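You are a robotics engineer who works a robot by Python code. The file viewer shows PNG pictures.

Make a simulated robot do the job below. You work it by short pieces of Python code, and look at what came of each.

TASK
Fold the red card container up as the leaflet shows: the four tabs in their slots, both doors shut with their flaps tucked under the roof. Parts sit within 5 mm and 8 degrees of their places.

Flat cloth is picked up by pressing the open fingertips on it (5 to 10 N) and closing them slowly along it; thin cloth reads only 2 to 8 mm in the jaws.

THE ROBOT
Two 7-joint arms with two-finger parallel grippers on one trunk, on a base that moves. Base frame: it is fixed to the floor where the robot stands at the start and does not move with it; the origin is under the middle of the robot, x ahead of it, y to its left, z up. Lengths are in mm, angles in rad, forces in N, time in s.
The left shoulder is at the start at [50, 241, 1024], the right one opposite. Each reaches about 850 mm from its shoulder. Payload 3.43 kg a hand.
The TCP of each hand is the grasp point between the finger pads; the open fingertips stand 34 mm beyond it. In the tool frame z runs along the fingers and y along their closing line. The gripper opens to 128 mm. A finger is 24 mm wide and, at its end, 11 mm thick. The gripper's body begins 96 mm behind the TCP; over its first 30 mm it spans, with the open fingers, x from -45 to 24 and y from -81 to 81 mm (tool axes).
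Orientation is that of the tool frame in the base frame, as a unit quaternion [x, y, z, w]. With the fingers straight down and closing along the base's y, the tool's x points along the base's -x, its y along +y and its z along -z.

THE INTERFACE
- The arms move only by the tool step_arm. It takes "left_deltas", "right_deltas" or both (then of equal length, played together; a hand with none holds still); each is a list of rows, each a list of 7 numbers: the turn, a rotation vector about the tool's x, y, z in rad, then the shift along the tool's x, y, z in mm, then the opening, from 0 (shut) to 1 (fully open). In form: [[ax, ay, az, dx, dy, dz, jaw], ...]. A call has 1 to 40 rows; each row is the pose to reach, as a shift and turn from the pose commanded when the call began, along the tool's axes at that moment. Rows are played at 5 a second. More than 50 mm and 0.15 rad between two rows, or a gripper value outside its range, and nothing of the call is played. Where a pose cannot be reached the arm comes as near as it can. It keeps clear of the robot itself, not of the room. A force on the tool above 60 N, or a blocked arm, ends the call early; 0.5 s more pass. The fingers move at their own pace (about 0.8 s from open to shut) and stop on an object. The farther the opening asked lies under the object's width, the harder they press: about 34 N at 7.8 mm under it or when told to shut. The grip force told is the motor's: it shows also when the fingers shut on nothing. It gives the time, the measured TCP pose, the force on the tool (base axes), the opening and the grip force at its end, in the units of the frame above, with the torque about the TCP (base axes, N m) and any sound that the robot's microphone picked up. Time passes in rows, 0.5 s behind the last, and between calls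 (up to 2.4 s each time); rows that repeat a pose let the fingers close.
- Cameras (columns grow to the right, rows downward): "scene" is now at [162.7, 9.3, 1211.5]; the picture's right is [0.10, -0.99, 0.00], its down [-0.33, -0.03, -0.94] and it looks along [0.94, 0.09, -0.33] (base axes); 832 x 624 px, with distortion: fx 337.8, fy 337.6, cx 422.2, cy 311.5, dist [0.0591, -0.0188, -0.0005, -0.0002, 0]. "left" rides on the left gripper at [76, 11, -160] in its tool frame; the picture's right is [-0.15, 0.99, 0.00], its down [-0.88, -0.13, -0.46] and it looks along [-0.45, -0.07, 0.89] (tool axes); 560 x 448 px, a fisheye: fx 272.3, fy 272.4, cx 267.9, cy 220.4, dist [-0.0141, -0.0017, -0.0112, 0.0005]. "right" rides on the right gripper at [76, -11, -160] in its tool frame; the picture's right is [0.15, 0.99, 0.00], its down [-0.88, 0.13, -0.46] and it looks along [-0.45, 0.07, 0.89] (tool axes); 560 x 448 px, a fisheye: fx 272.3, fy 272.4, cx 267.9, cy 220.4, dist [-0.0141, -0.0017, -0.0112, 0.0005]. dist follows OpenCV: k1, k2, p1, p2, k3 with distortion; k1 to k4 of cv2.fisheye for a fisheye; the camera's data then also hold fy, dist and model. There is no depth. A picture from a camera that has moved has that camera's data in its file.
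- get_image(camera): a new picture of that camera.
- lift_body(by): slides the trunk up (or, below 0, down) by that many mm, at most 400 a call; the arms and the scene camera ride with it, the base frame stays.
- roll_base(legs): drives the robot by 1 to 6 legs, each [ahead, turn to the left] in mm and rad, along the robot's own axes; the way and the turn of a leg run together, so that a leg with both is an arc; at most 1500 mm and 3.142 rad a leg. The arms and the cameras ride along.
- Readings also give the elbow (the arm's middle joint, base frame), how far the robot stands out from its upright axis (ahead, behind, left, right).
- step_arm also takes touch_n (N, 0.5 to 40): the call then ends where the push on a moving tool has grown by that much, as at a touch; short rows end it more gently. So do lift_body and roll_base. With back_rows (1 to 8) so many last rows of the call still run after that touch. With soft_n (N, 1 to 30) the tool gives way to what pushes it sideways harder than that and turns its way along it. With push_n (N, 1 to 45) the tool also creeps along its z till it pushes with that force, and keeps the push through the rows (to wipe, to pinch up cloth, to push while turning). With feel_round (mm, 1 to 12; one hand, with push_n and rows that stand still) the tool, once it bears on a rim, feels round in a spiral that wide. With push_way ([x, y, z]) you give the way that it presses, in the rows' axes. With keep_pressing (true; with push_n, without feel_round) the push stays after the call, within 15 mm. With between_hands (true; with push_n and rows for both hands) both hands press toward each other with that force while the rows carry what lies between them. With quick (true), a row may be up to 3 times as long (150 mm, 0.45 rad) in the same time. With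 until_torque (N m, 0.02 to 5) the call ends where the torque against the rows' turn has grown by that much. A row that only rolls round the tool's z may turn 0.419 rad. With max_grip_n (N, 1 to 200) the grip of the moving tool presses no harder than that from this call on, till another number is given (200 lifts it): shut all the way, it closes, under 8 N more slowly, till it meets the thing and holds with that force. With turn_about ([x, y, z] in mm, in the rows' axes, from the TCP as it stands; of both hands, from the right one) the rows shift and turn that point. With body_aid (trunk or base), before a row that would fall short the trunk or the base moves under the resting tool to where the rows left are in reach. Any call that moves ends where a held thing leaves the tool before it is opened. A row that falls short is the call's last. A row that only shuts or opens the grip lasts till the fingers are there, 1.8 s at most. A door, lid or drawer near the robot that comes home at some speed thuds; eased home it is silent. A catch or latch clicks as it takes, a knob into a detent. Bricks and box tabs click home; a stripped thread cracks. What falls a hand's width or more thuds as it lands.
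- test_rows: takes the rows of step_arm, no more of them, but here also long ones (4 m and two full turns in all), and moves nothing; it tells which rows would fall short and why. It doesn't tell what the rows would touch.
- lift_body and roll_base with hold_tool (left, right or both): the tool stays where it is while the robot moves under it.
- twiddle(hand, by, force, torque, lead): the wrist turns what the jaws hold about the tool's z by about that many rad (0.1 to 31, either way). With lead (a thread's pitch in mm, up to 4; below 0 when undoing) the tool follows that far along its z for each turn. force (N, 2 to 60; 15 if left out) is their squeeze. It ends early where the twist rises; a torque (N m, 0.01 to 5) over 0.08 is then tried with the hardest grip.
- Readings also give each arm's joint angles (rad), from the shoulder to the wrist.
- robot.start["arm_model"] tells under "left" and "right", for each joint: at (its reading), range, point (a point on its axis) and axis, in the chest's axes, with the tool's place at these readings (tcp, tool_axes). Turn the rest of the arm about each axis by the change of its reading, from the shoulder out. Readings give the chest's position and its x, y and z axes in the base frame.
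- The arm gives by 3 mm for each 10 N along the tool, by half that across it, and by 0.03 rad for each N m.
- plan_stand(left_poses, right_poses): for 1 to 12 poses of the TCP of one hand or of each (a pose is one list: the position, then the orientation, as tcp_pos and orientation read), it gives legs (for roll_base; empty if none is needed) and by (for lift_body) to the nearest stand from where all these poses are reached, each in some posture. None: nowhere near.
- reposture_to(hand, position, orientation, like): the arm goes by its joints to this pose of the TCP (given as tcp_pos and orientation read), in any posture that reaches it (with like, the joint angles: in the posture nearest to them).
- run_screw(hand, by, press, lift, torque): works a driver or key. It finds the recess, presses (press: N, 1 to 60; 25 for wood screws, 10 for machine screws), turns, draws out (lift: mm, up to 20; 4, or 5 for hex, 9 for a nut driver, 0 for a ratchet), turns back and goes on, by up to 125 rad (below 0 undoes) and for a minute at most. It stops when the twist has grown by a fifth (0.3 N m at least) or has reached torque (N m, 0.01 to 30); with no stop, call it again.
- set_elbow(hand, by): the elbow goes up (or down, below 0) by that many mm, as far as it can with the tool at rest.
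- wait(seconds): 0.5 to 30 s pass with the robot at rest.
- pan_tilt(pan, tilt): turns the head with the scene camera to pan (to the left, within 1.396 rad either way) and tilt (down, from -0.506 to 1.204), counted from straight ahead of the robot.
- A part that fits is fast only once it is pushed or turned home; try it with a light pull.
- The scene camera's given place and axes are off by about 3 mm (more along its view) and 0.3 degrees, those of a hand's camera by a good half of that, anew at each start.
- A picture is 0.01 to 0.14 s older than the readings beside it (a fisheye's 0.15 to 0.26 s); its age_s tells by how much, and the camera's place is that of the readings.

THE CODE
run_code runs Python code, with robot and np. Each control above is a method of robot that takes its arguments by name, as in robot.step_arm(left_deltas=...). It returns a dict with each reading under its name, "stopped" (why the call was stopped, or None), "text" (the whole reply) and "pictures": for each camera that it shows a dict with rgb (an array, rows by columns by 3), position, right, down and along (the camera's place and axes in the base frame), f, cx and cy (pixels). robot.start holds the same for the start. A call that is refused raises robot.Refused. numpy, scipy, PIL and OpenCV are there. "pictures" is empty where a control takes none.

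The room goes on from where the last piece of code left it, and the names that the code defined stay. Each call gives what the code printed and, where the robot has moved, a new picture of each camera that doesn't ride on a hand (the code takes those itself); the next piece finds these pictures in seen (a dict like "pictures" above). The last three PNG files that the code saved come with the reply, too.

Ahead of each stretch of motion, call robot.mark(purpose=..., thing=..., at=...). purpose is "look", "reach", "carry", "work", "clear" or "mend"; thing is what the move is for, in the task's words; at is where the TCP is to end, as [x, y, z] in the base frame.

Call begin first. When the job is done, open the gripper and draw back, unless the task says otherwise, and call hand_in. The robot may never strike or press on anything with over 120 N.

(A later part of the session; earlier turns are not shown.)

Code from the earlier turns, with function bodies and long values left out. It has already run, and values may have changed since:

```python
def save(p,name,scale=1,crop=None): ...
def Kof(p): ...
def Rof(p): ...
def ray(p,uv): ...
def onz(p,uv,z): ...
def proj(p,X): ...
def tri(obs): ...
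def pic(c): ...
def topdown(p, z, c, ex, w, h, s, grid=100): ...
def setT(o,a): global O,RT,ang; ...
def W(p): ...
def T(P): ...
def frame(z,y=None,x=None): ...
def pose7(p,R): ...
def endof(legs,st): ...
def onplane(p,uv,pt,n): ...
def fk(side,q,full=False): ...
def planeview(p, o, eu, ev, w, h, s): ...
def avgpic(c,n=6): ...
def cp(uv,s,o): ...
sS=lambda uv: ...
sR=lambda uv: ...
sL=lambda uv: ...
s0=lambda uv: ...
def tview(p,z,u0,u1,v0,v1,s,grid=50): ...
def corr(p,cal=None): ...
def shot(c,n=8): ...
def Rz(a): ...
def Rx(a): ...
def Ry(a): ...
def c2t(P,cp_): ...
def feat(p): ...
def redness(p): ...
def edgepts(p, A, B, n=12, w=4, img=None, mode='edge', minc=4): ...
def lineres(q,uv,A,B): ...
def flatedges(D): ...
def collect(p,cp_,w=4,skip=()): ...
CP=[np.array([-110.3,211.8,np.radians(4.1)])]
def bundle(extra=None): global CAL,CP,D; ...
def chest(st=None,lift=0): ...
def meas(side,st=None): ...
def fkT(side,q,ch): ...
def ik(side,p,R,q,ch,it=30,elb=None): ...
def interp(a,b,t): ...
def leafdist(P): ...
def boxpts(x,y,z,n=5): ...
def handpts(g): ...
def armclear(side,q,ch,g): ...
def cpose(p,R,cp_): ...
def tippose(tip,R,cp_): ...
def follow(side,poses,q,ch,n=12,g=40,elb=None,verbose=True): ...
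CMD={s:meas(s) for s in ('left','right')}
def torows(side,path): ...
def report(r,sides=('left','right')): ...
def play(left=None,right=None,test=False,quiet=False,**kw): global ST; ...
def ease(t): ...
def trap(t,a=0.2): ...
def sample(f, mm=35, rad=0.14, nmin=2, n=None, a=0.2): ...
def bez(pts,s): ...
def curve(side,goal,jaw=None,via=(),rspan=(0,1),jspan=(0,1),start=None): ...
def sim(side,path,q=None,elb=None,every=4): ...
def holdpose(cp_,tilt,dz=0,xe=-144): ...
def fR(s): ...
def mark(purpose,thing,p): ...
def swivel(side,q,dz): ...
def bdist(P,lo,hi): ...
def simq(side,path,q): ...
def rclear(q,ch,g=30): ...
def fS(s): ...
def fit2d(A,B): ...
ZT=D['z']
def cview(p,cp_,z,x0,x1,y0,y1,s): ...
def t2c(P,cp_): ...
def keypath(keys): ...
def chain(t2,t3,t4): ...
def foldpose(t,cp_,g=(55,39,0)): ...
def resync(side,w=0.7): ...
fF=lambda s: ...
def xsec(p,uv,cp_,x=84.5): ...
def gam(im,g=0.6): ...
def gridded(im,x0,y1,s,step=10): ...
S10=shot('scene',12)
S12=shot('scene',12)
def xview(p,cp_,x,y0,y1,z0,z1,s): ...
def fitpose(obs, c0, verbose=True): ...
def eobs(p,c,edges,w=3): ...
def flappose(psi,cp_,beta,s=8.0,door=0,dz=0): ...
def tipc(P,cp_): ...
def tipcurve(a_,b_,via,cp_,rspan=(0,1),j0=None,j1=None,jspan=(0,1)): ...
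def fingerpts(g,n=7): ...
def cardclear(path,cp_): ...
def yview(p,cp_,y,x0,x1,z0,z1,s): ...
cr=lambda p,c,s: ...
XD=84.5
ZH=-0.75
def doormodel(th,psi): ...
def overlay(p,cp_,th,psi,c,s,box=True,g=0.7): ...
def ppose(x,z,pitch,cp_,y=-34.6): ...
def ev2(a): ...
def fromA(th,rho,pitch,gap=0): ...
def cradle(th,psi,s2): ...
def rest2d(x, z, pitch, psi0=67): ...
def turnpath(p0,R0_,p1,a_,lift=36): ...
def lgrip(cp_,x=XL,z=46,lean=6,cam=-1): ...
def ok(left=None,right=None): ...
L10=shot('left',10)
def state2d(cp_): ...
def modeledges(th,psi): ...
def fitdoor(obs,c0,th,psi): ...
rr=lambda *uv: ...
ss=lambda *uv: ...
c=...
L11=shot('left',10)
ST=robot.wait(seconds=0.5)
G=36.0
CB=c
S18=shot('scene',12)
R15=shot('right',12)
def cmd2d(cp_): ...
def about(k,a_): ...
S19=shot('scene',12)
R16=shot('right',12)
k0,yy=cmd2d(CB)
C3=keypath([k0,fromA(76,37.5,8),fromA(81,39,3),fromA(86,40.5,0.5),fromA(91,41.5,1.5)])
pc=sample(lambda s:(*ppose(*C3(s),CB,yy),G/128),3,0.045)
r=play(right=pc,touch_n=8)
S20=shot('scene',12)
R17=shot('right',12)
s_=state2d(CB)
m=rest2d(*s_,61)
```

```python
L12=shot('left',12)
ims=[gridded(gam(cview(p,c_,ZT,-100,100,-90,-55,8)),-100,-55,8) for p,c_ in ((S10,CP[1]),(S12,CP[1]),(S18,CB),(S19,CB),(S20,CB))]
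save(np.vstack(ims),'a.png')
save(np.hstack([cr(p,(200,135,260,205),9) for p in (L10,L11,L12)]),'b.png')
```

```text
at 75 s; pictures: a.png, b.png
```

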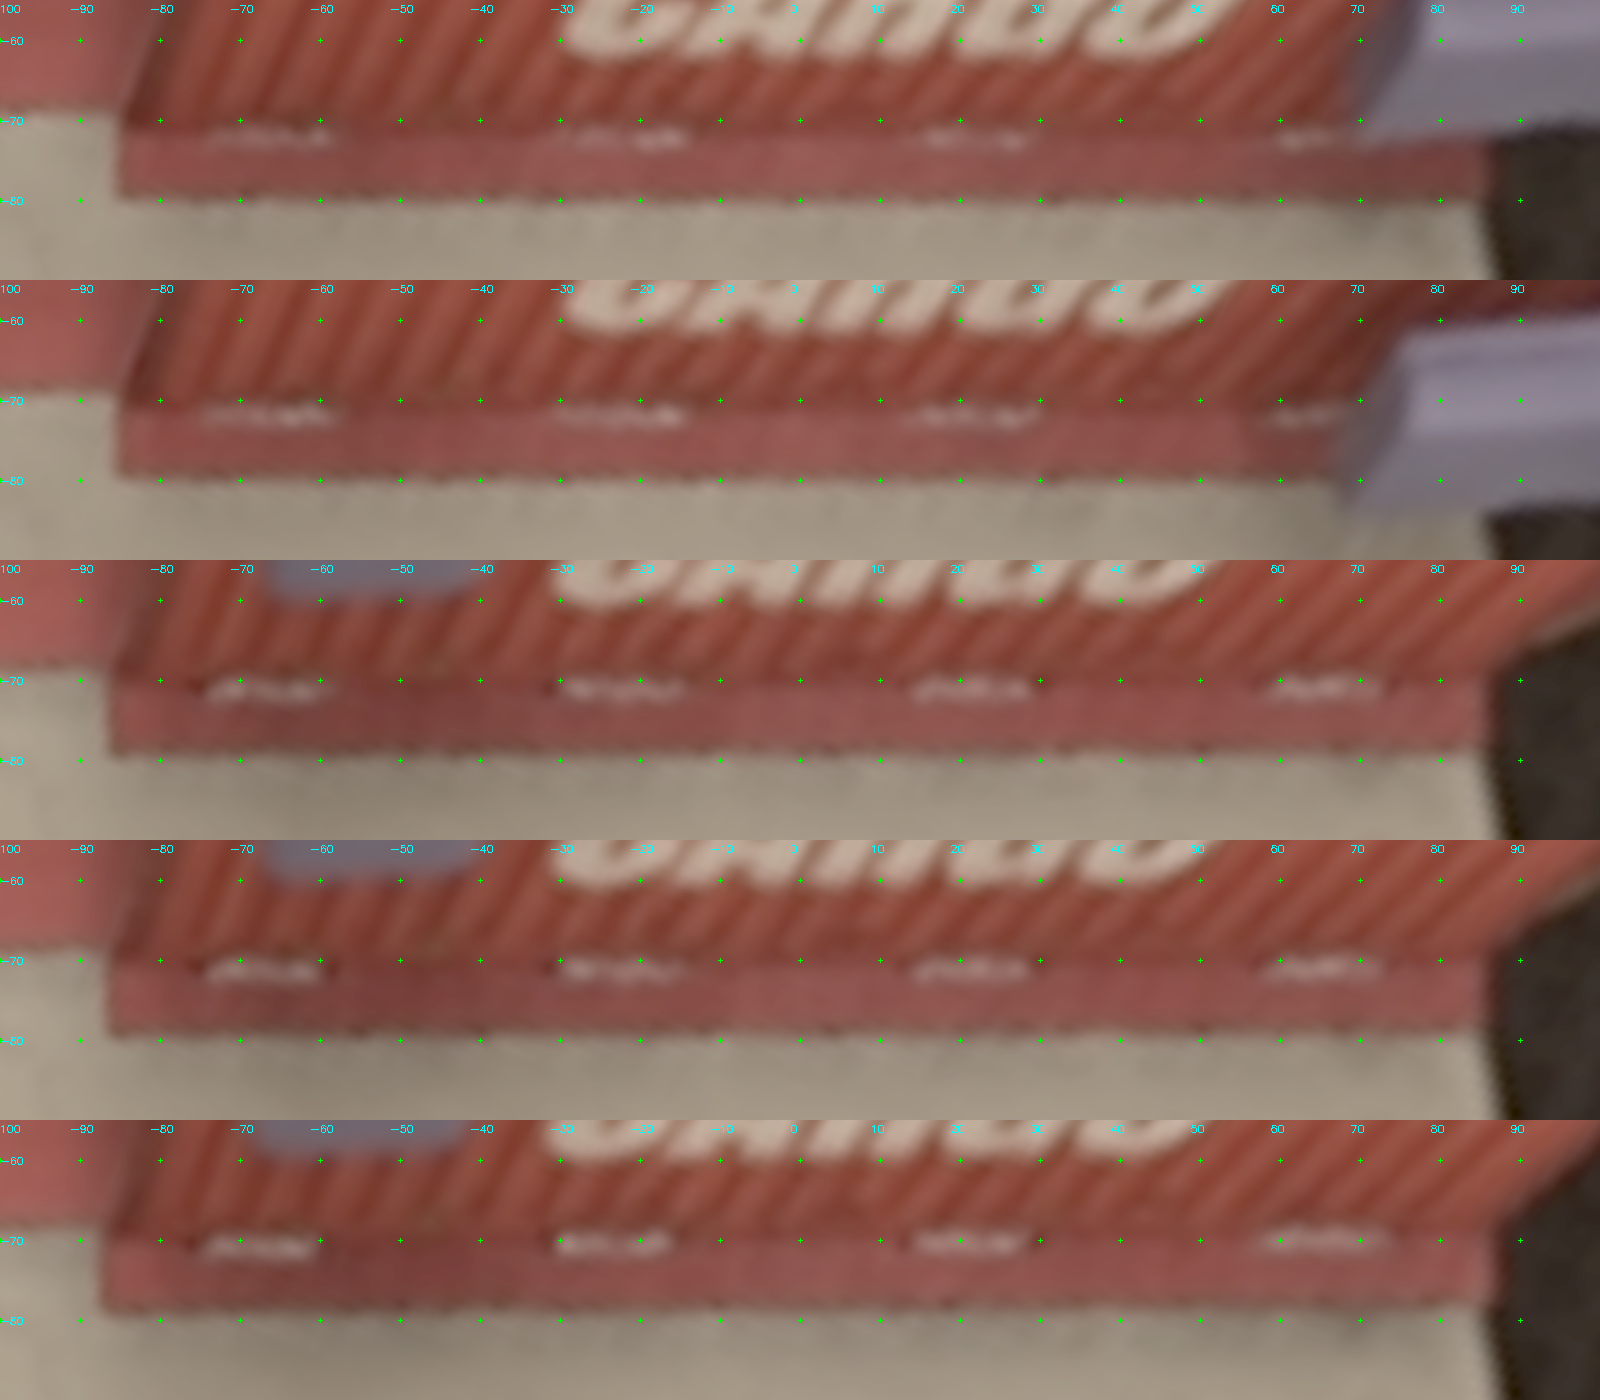

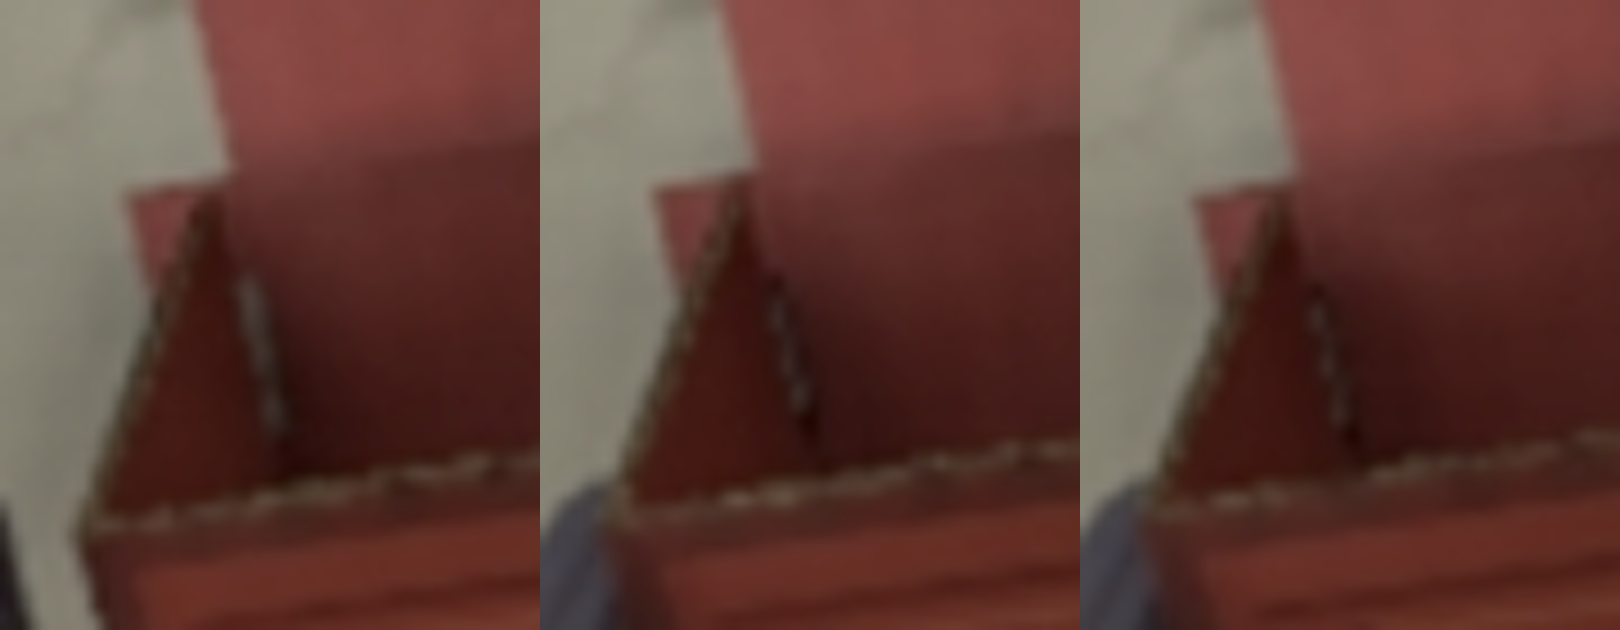

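```python
k0,yy=cmd2d(CB)
C4=keypath([k0,(89,56.5,2),(93,54.5,3),(94,47.5,4)])
pc=sample(lambda s:(*ppose(*C4(s),CB,yy),G/128),5,0.045);print(len(pc))
mark('reach','top edge of door 6',pc[-1][0])
r=play(right=pc);report(r,['left'])
S21=shot('scene',12);R18=shot('right',12)
print(state2d(CB))
save(np.hstack([overlay(R18,CB,90,90,(190,90,330,260),6),cr(R18,(190,90,330,260),6)]),'b.png')
save(np.hstack([overlay(S21,CB,90,90,(490,270,570,370),10),cr(S21,(490,270,570,370),10)]),'c.png')
```

```text
5
right p [ 51.79 113.19  41.9 ] err [-1.22 -0.91  0.49] rot [0.05 0.11 0.15] F [-0.86 -0.69 -1.2 ] M [-0.02 -0.02  0.02] w 35.9 gf 0.1
     q [0.506, 1.613, -1.309, 1.515, 0.11, 1.475, -0.794] elbow [ 239. -137.  271.] 
stopped None ['time_s: 76.6', "right joints allow a turn about the tool's z of: [3.665, -2.094]"] chest z 1105.2
left p [-139.05  149.1    69.4 ] err [0.18 0.1  0.89] rot [ 0.12 -0.09 -0.22] F [ 1.14 -0.44  0.6 ] M [ 0.06 -0.01  0.  ] w 71.4 gf 10.2
     q [1.696, -0.25, -1.597, 1.349, 1.724, -1.436, -0.187] elbow [-461.  135.  312.] [ 34.  39. 123.]
stopped None ['time_s: 76.6', "right joints allow a turn about the tool's z of: [3.665, -2.094]"] chest z 1105.2
(np.float64(92.971249473903), np.float64(48.06178344395318), np.float64(3.885134192923711))
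at 77 s; pictures: scene, b.png, c.png
```

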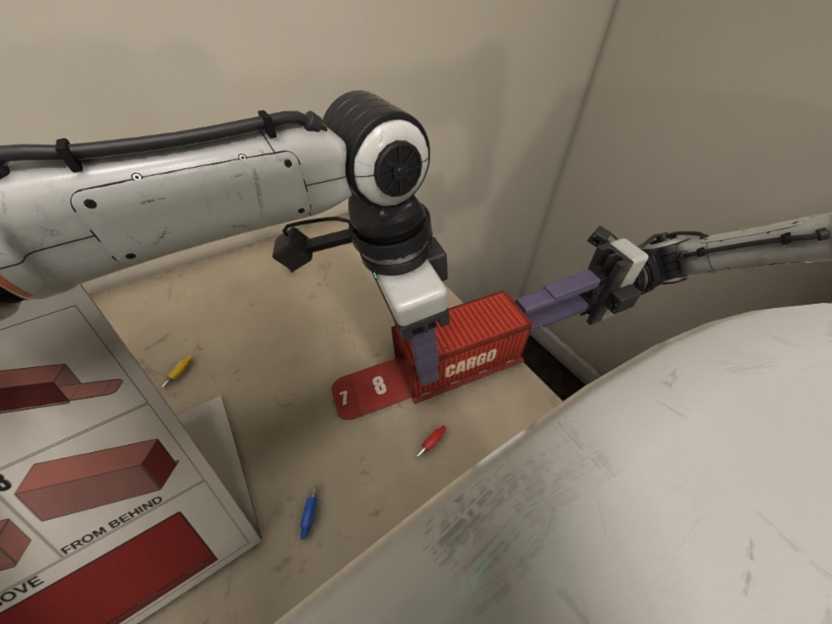

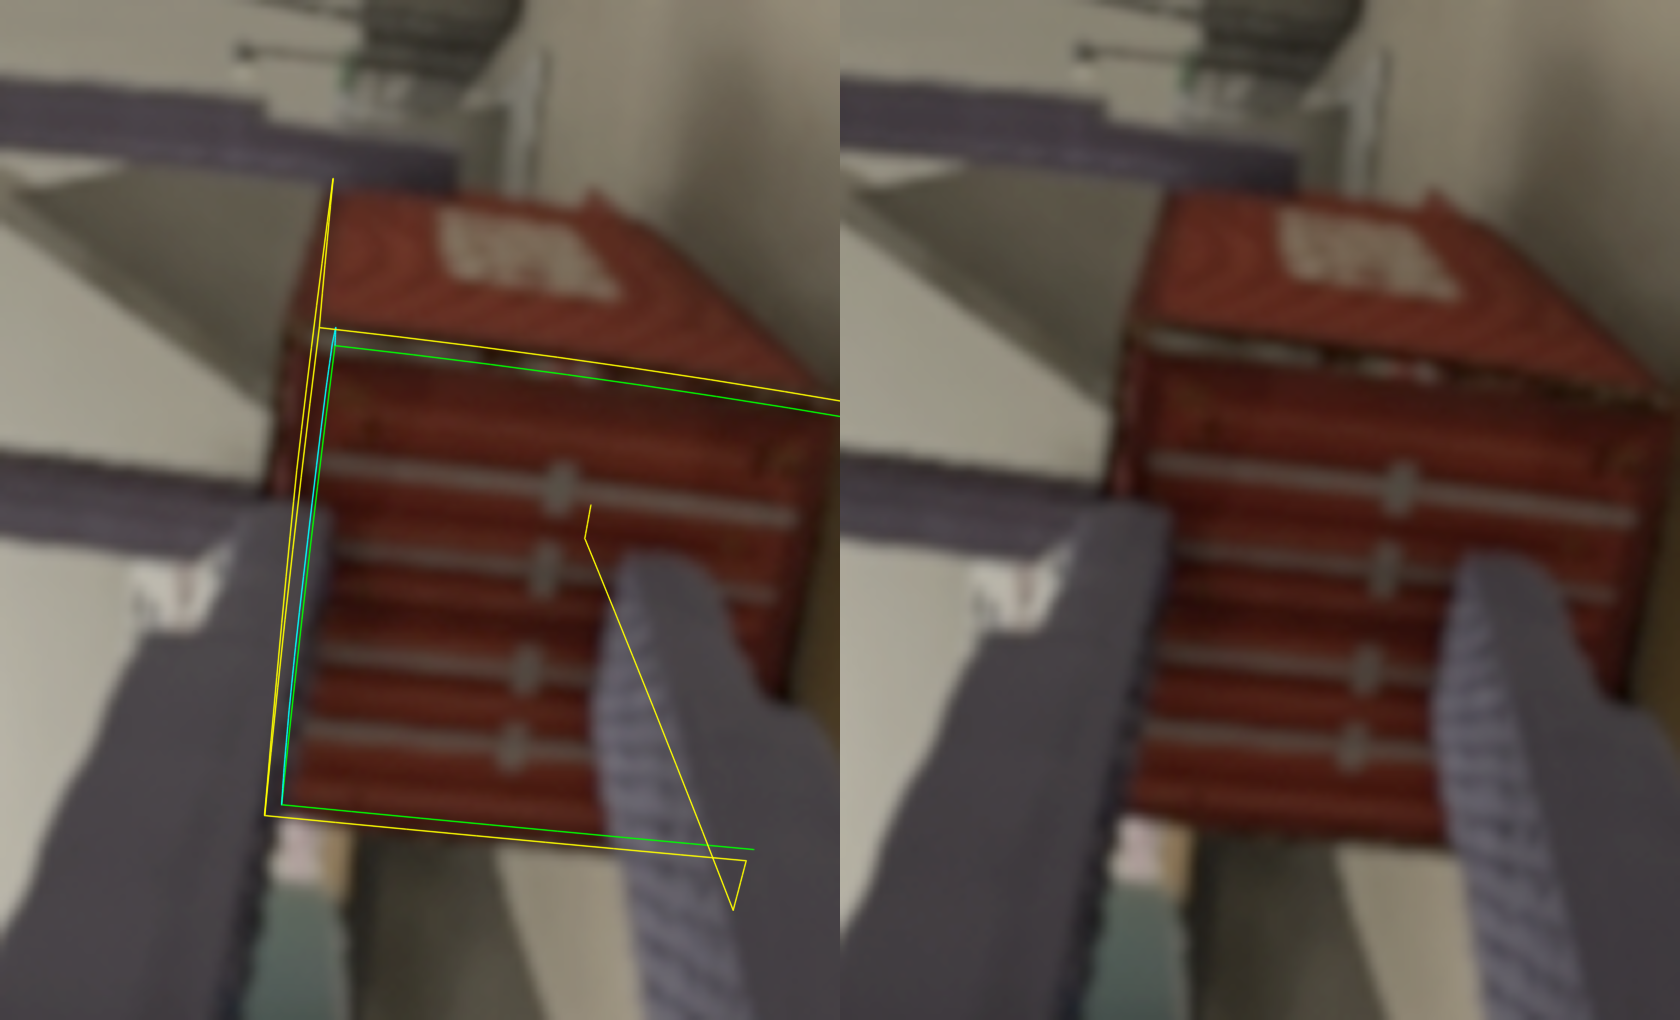

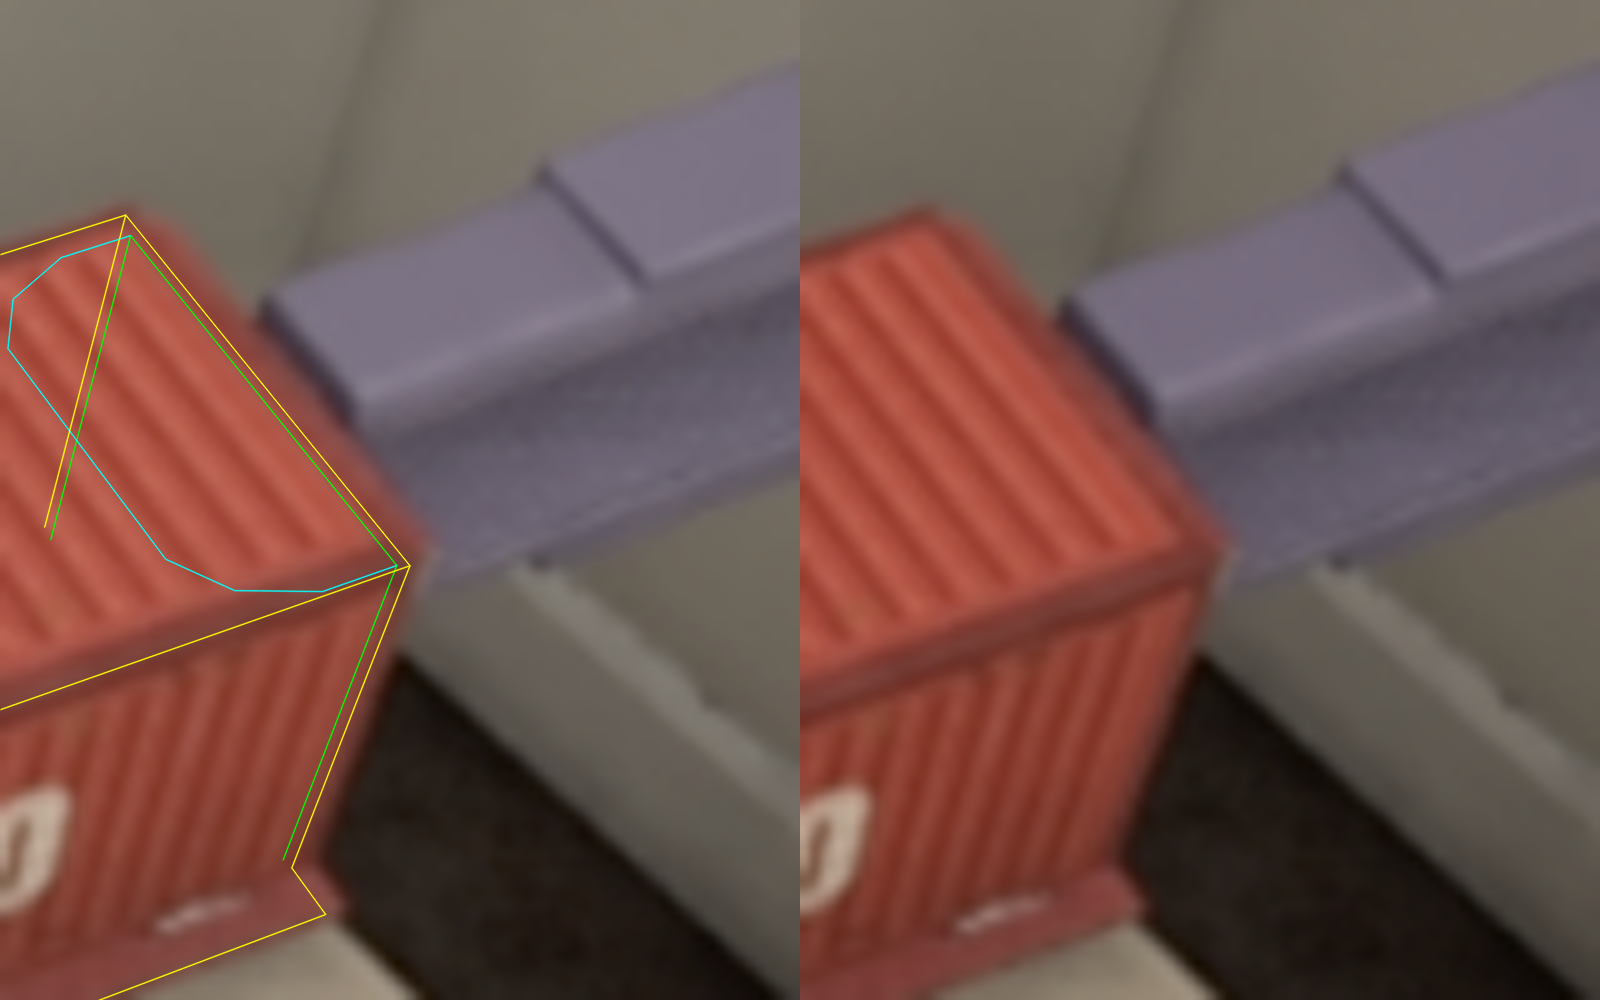

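```python
k0,yy=cmd2d(CB)
pc=[(*ppose(k0[0]-d,k0[1]-d*0.12,k0[2],CB,yy),G/128) for d in (2,4.5,7,9,10.5,12,13.5,15)]
mark('work','door 6',pc[-3][0])
r=play(right=pc,touch_n=8);report(r,['left'])
S22=shot('scene',12);R19=shot('right',12)
print(state2d(CB))
save(np.hstack([overlay(R19,CB,90,90,(190,90,330,260),6),cr(R19,(190,90,330,260),6)]),'b.png')
save(np.hstack([overlay(S22,CB,90,90,(490,270,570,370),10),cr(S22,(490,270,570,370),10)]),'c.png')
```

```text
right p [ 42.81 116.94  40.5 ] err [0. 0. 0.] rot [0. 0. 0.] F [ 0.61  0.17 -0.3 ] M [ 0.01  0.03 -0.01] w 35.9 gf 0.0
     q [0.503, 1.607, -1.306, 1.543, 0.113, 1.443, -0.799] elbow [ 237. -136.  269.] 
stopped stopped in row 8 (right hand): the force on the tool changed by as much as was asked; the commanded pose now lies on the row's line, as far along as the tool got ['time_s: 78.9', "right joints allow a turn about the tool's z of: [3.665, -2.094]", "stopped in row 8 (right hand): the force on the tool changed by as much as was asked; the commanded pose now lies on the row's line, as far along as the tool got"] chest z 1105.2
left p [-141.4   149.57   69.1 ] err [-2.18  0.57  0.59] rot [ 0.25  0.41 -0.12] F [-0.64 -0.3   0.6 ] M [ 0.04 -0.   -0.03] w 71.4 gf 9.9
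     q [1.698, -0.248, -1.599, 1.351, 1.724, -1.443, -0.188] elbow [-462.  134.  310.] [ 34.  39. 122.]
stopped stopped in row 8 (right hand): the force on the tool changed by as much as was asked; the commanded pose now lies on the row's line, as far along as the tool got ['time_s: 78.9', "right joints allow a turn about the tool's z of: [3.665, -2.094]", "stopped in row 8 (right hand): the force on the tool changed by as much as was asked; the commanded pose now lies on the row's line, as far along as the tool got"] chest z 1105.2
(np.float64(83.43773263451314), np.float64(46.76991081199237), np.float64(3.7025179316866))
at 79 s; pictures: scene, b.png, c.png
```

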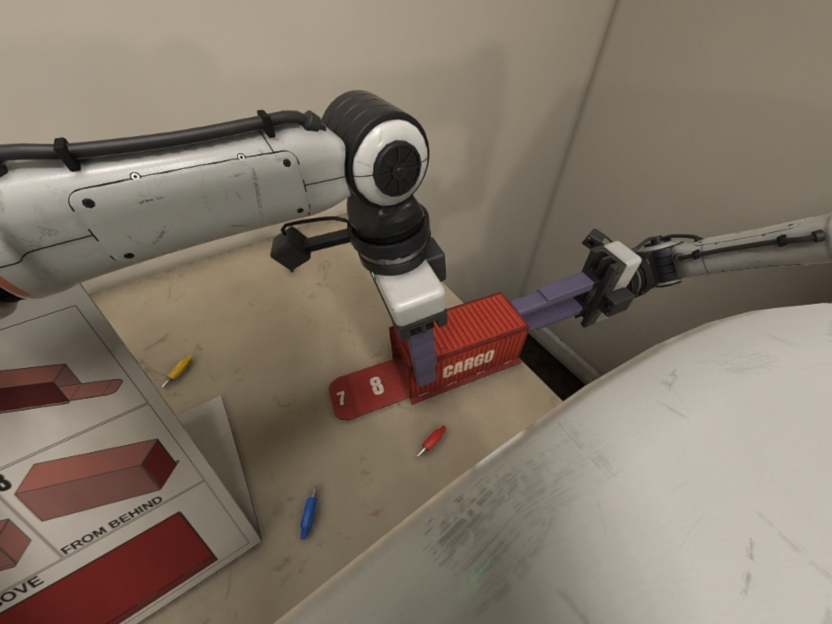

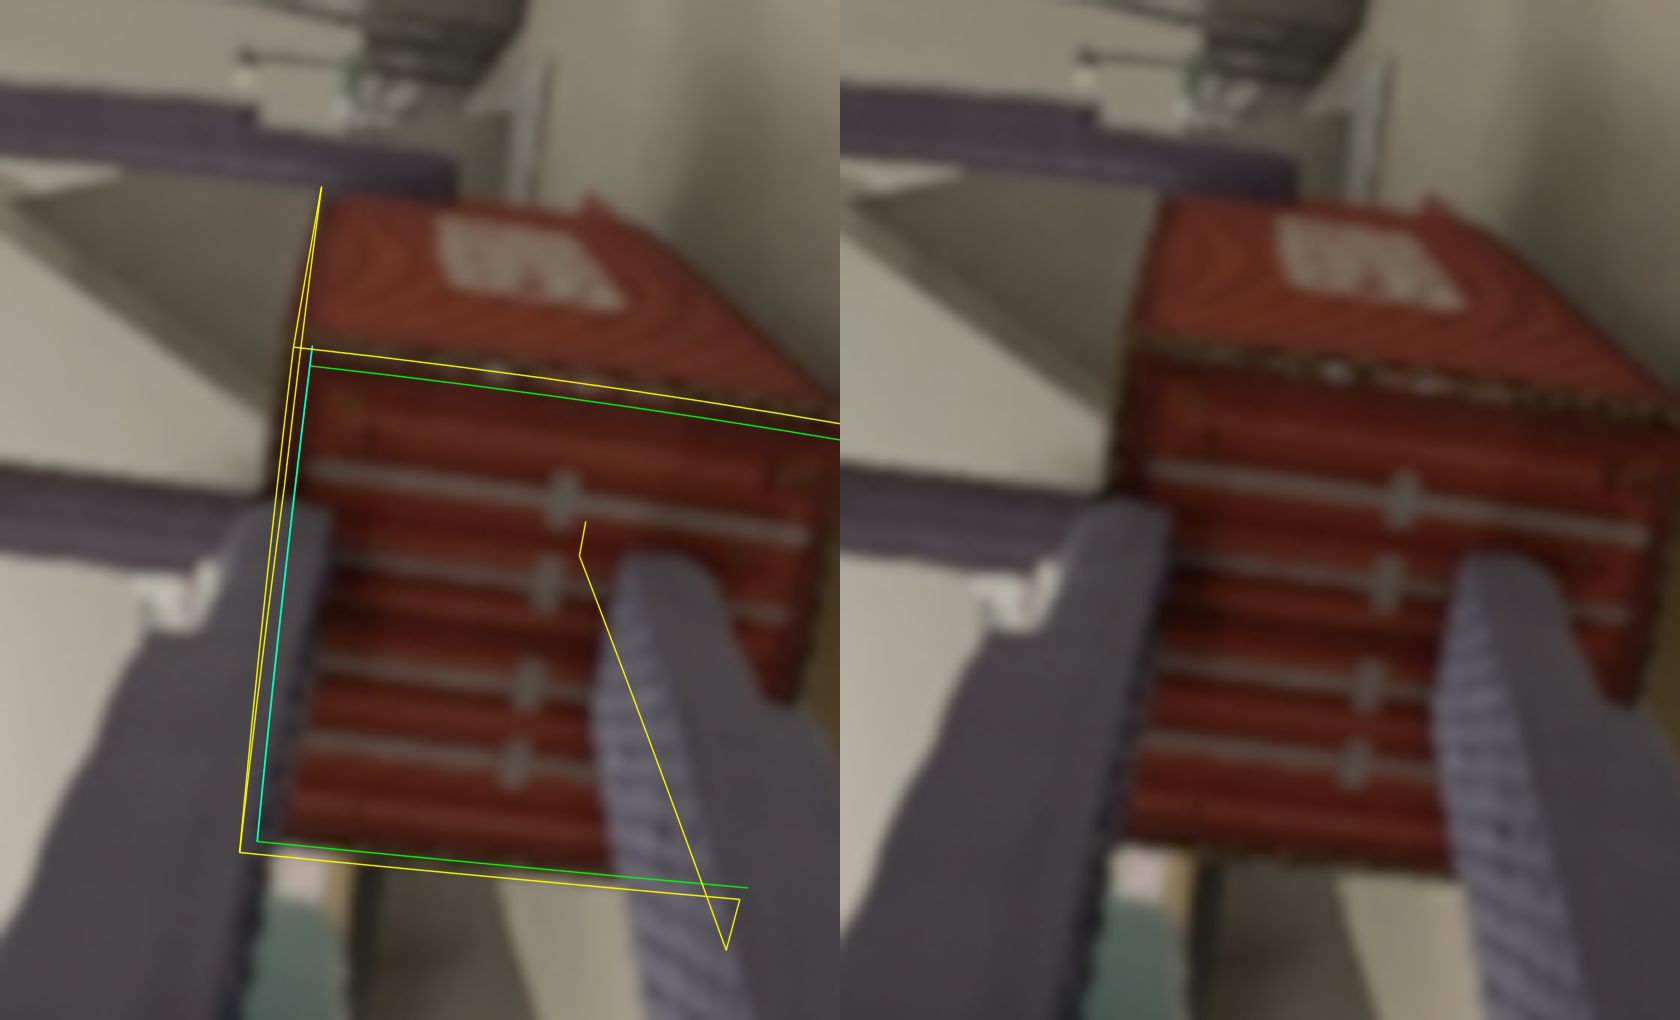

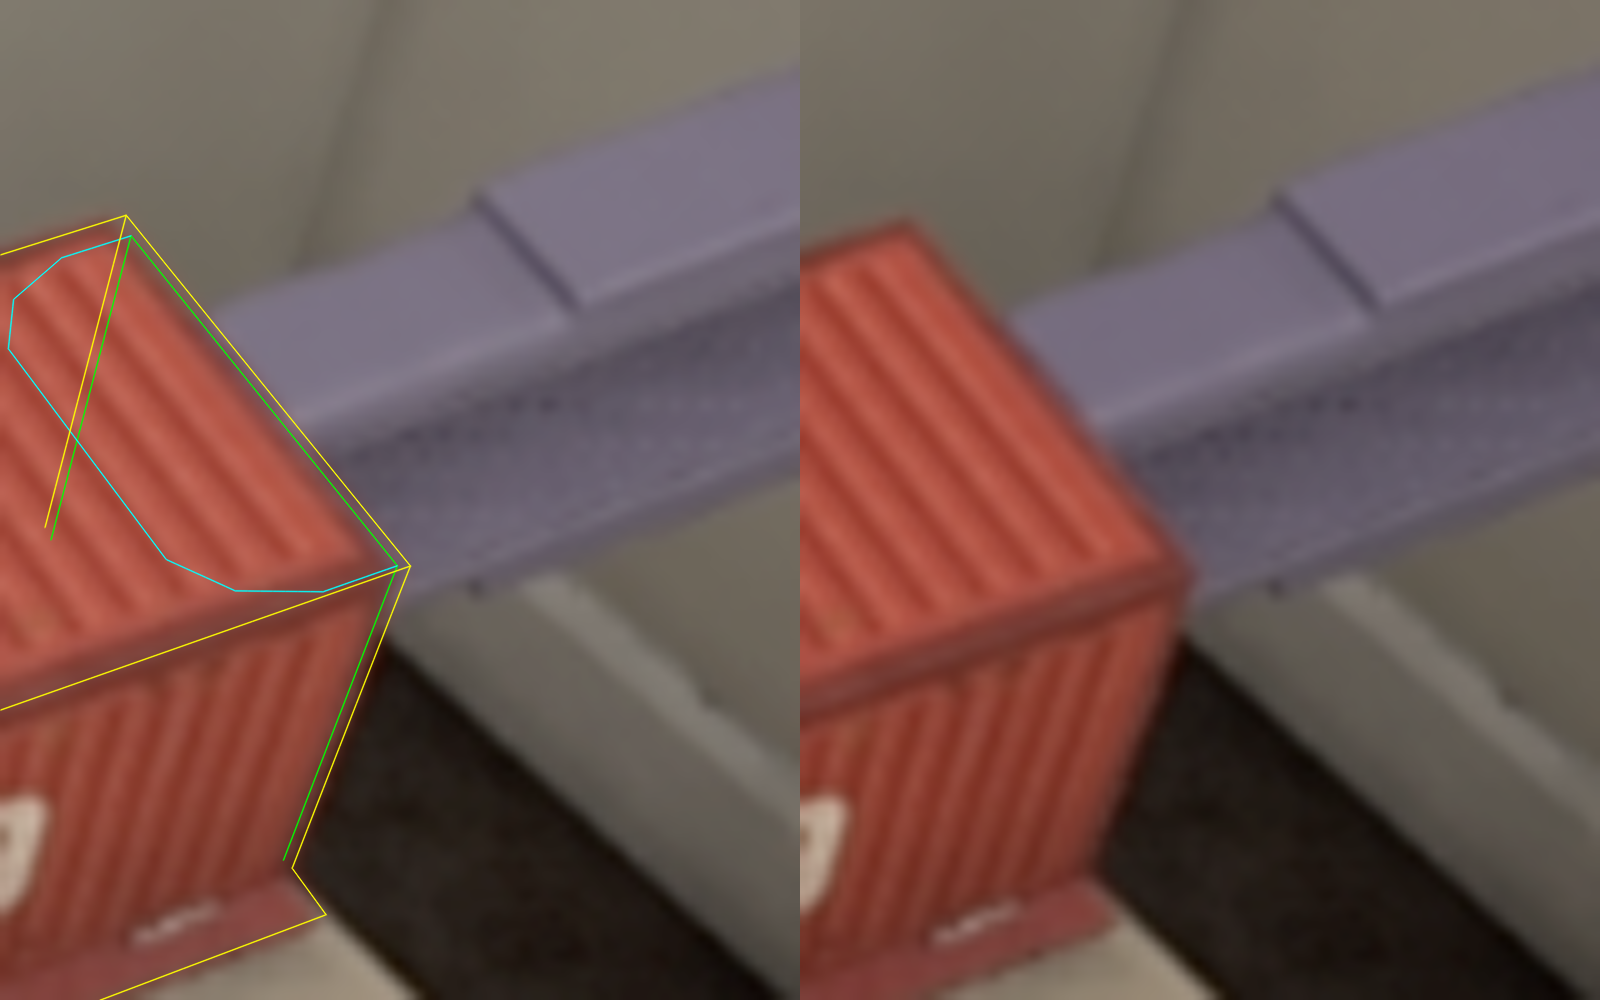

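```python
def handpts(g,side='left'):
    cy=11 if side=='left' else -11;a_=np.linspace(0,2*np.pi,13)[:-1]
    cyl=np.array([[33*np.cos(t),33*np.sin(t),z] for t in a_ for z in np.arange(-210,-135,12)])
    sph=np.array([[44*np.cos(t)*np.cos(e),44*np.sin(t)*np.cos(e),-236+34*np.sin(e)] for t in a_ for e in np.linspace(-1.2,1.2,5)])
    return np.r_[fingerpts(g,4),boxpts((-25,25),(-78,78),(-140,-96),7),boxpts((-46,-25),(-20,20),(-150,-105),4),boxpts((62,95),(cy-20,cy+20),(-195,-153),5),boxpts((30,62),(cy-8,cy+8),(-200,-170),3),cyl,sph]
resync('left',0.85)
CB=CB+np.r_[(Rz(CB[2])@[-1.0,0.7,0])[:2],0]
p0,R0_=CMD['left'];tip0=p0+R0_[:,2]*34;print(tip0,t2c(tip0,CB))
GRIPC=t2c(tip0,CB)
def turnf(tip1,a_,lift=34):
    def f(s):
        t=float(np.clip((s-0.07)/0.86,0,1));R=Rz(a_*t)@R0_
        tip=tip0+(tip1-tip0)*(1-np.cos(np.pi*t))/2+[0,0,lift*min(np.sin(min(1,s/0.14)*np.pi/2),np.sin(min(1,(1-s)/0.14)*np.pi/2))]
        return tip-R[:,2]*34,R,0
    return f
BOXP=np.r_[boxpts((-85,85),(-78,1),(-1.5,0),12),boxpts((-85,85),(-71,1),(0,72),6),boxpts((-182,-85),(-68,-1),(-4,0),12)]
boxT=(c2t(BOXP+[0,0,ZT+1],CB)-p0)@R0_
PLUG=np.r_[np.linspace([-198,50,-3],[-150,60,-3],8),np.linspace([-340,48,-3],[-309,86,-3],8),np.linspace([-212,448,-3],[-203,497,-3],8)]
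A_=np.radians(176);tip1=np.array([-190,135,tip0[2]-1.5])
pt=sample(turnf(tip1,A_),12,0.13);print(len(pt))
for p,R,j in pt[::2]+[pt[-1]]:
    X=boxT@R.T+p;print((round(leafdist(X).min()),round(np.linalg.norm(X[:,None]-PLUG,axis=2).min()-7),round(X[:,1].min())),end=' ')
print()
ql=sim('left',pt,every=8)
yaw2=CB[2]+A_-np.pi;o=tip1-Rz(yaw2)@[-GRIPC[0],-34.6,0];C2=np.array([o[0],o[1],yaw2]);print(C2)
for dz in (0,70,100):
    q=swivel('left',ql,dz) if dz else ql
    pg=sample(curve('left',lgrip(C2,-42,44,0,1),start=(*pt[-1][:2],0.75)),20,0.1)
    C3_=C2+[122,-20,0]
    ps=sample(curve('left',lgrip(C3_,-42,44,0,1),start=pg[-1]),20,0.1)
    Q,E=simq('left',pg+ps,q);print(dz,E.max().round(3),np.min([armclear('left',x,chest(),96) for x in Q],0).round(),Q[len(pg)-1],Q[-1],ps[-1][0])
```

```text
[-137.79  148.8    35.18] [-65.   -35.33  35.18]
31
(131, 40, 79) (127, 42, 79) (122, 47, 106) (124, 43, 86) (115, 29, 61) (117, 18, 41) (130, 18, 27) (150, 18, 21) (168, 18, 23) (160, 17, 17) (137, 17, 18) (106, 17, 26) (69, 18, 42) (39, 23, 65) (39, 21, 72) (42, 22, 72) (42, 22, 72) 
0 [-141.  149.   71.] [ 1.7  -0.25 -1.6   1.35  1.72 -1.44 -0.19] e0.000 elb [-464.  135.  312.] [ 34.  38. 126.] zmin 36.0
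8 [-147.  145.  103.] [ 1.81 -0.23 -1.59  1.42  1.76 -1.45  0.57] e0.000 elb [-468.  131.  345.] [ 58.  66. 139.] zmin 68.0
16 [-169.  137.  102.] [ 1.9  -0.23 -1.66  1.49  1.81 -1.44  1.64] e0.000 elb [-469.  124.  371.] [ 81.  85. 129.] zmin 67.0
24 [-186.  133.  102.] [ 1.98 -0.25 -1.74  1.46  1.95 -1.45  2.61] e0.000 elb [-463.  115.  389.] [101.  97. 154.] zmin 67.0
30 [-187.  134.   68.] [ 1.94 -0.28 -1.82  1.44  1.96 -1.39  2.91] e0.000 elb [-455.  117.  377.] [ 91.  81. 153.] zmin 32.0
min clr [ 34.  38. 124.]
[-244.02  185.05   -0.26]
0 0.0 [82. 36. 33.] [ 1.95  0.14 -1.85  1.78  1.9  -1.28  2.84] [ 1.91 -0.24 -1.8   1.42  1.95 -1.33  2.88] [-171.46  142.32   69.53]
swivel 69 [ 2.27 -0.4  -2.1   1.44  2.41 -1.11  2.71]
70 0.0 [167.  52.  33.] [ 2.3  -0.04 -2.21  1.78  2.33 -0.94  2.61] [ 2.23 -0.36 -2.09  1.42  2.41 -1.06  2.67] [-171.46  142.32   69.53]
swivel 69 [ 2.27 -0.4  -2.1   1.44  2.41 -1.11  2.71]
100 0.0 [167.  52.  33.] [ 2.3  -0.04 -2.21  1.78  2.33 -0.94  2.61] [ 2.23 -0.36 -2.09  1.42  2.41 -1.06  2.67] [-171.46  142.32   69.53]
at 79 s; pictures: none, as the robot has not moved
```

```python
A_=np.radians(175);pt=sample(turnf(tip1,A_,36),12,0.13)
yaw2=CB[2]+A_-np.pi;o=tip1-Rz(yaw2)@[-GRIPC[0],-34.6,0];C2=np.array([o[0],o[1],yaw2]);C3_=C2+[124,-8,0]
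gr=ppose(197,-0.75,0,C3_)
pr=sample(tipcurve(CMD['right'],gr,[t2c(c2t([125,-33,45],CB),C3_)],C3_,j0=G/128,j1=G/128),12,0.1)
Q,E=simq('right',pr,ST['right_joint angles']);print(len(pr),E.max(),min(rclear(x,chest()) for x in Q),Q[-1])
pl=[(*CMD['left'],0)]*2+pt
assert ok(pl,pr)
mark('carry','container (half turn for door 8)',pl[-1][0])
r=play(pl,pr)
S23=shot('scene',12);R20=shot('right',12);L13=shot('left',12)
save(overlay(L13,C2,0,0,(100,0,460,310),4),'a.png');save(overlay(R20,C2,0,0,(170,90,330,260),5),'b.png');save(overlay(S23,C2,0,0,(220,280,500,470),5),'c.png')
```

```text
9 7.87968785954946e-05 21.360096935878012 [ 0.39  1.51 -1.42  1.28  0.24  1.65 -1.  ]
Traceback (most recent call last):
  File "code51", line 8, in <module>
    assert ok(pl,pr)
           ~~^^^^^^^
  File "code40", line 7, in ok
    t=robot.test_rows(**{k+'_deltas':torows(k,v) for k,v in P.items()})['text'];print(t);return t.startswith('every row')
      ~~~~~~~~~~~~~~~^^^^^^^^^^^^^^^^^^^^^^^^^^^^^^^^^^^^^^^^^^^^^^^^^^
Refused: give rows for one hand, or as many for the one as for the other
at 79 s; pictures: none, as the robot has not moved
```

```python
def ok(left=None,right=None):
    P={k:list(v) for k,v in (('left',left),('right',right)) if v};n=max(map(len,P.values()))
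    t=robot.test_rows(**{k+'_deltas':torows(k,v+[v[-1]]*(n-len(v))) for k,v in P.items()})['text'];print(t);return t.startswith('every row')
assert ok(pl,pr)
mark('carry','container (half turn for door 8)',pl[-1][0])
r=play(pl,pr)
S23=shot('scene',12);R20=shot('right',12);L13=shot('left',12)
save(overlay(L13,C2,0,0,(100,0,460,310),4),'a.png');save(overlay(R20,C2,0,0,(170,90,330,260),5),'b.png');save(overlay(S23,C2,0,0,(220,280,500,470),5),'c.png')
```

```text
every row is in reach
left p [-186.82  133.89   68.6 ] err [-0.04 -0.14  1.09] rot [-0.18  0.03 -0.25] F [-2.08  0.78  5.5 ] M [-0.18 -0.04 -0.02] w 71.2 gf 10.0
     q [1.939, -0.272, -1.805, 1.443, 1.957, -1.398, 2.896] elbow [-458.  119.  373.] [ 90.  81. 153.]
right p [93.11 80.5  -9.1 ] err [-0.62 -1.32  0.12] rot [-0.1  -0.13  0.14] F [-0.03 -0.5  -0.3 ] M [-0.03  0.01  0.  ] w 35.9 gf 0.1
     q [0.375, 1.515, -1.417, 1.29, 0.241, 1.642, -1.005] elbow [ 236. -129.  244.] 
stopped None ['time_s: 85.6', "left joints allow a turn about the tool's z of: [5.934, 0.0]", "right joints allow a turn about the tool's z of: [4.014, -1.92]"] chest z 1105.2
at 86 s; pictures: scene, a.png, b.png, c.png
```

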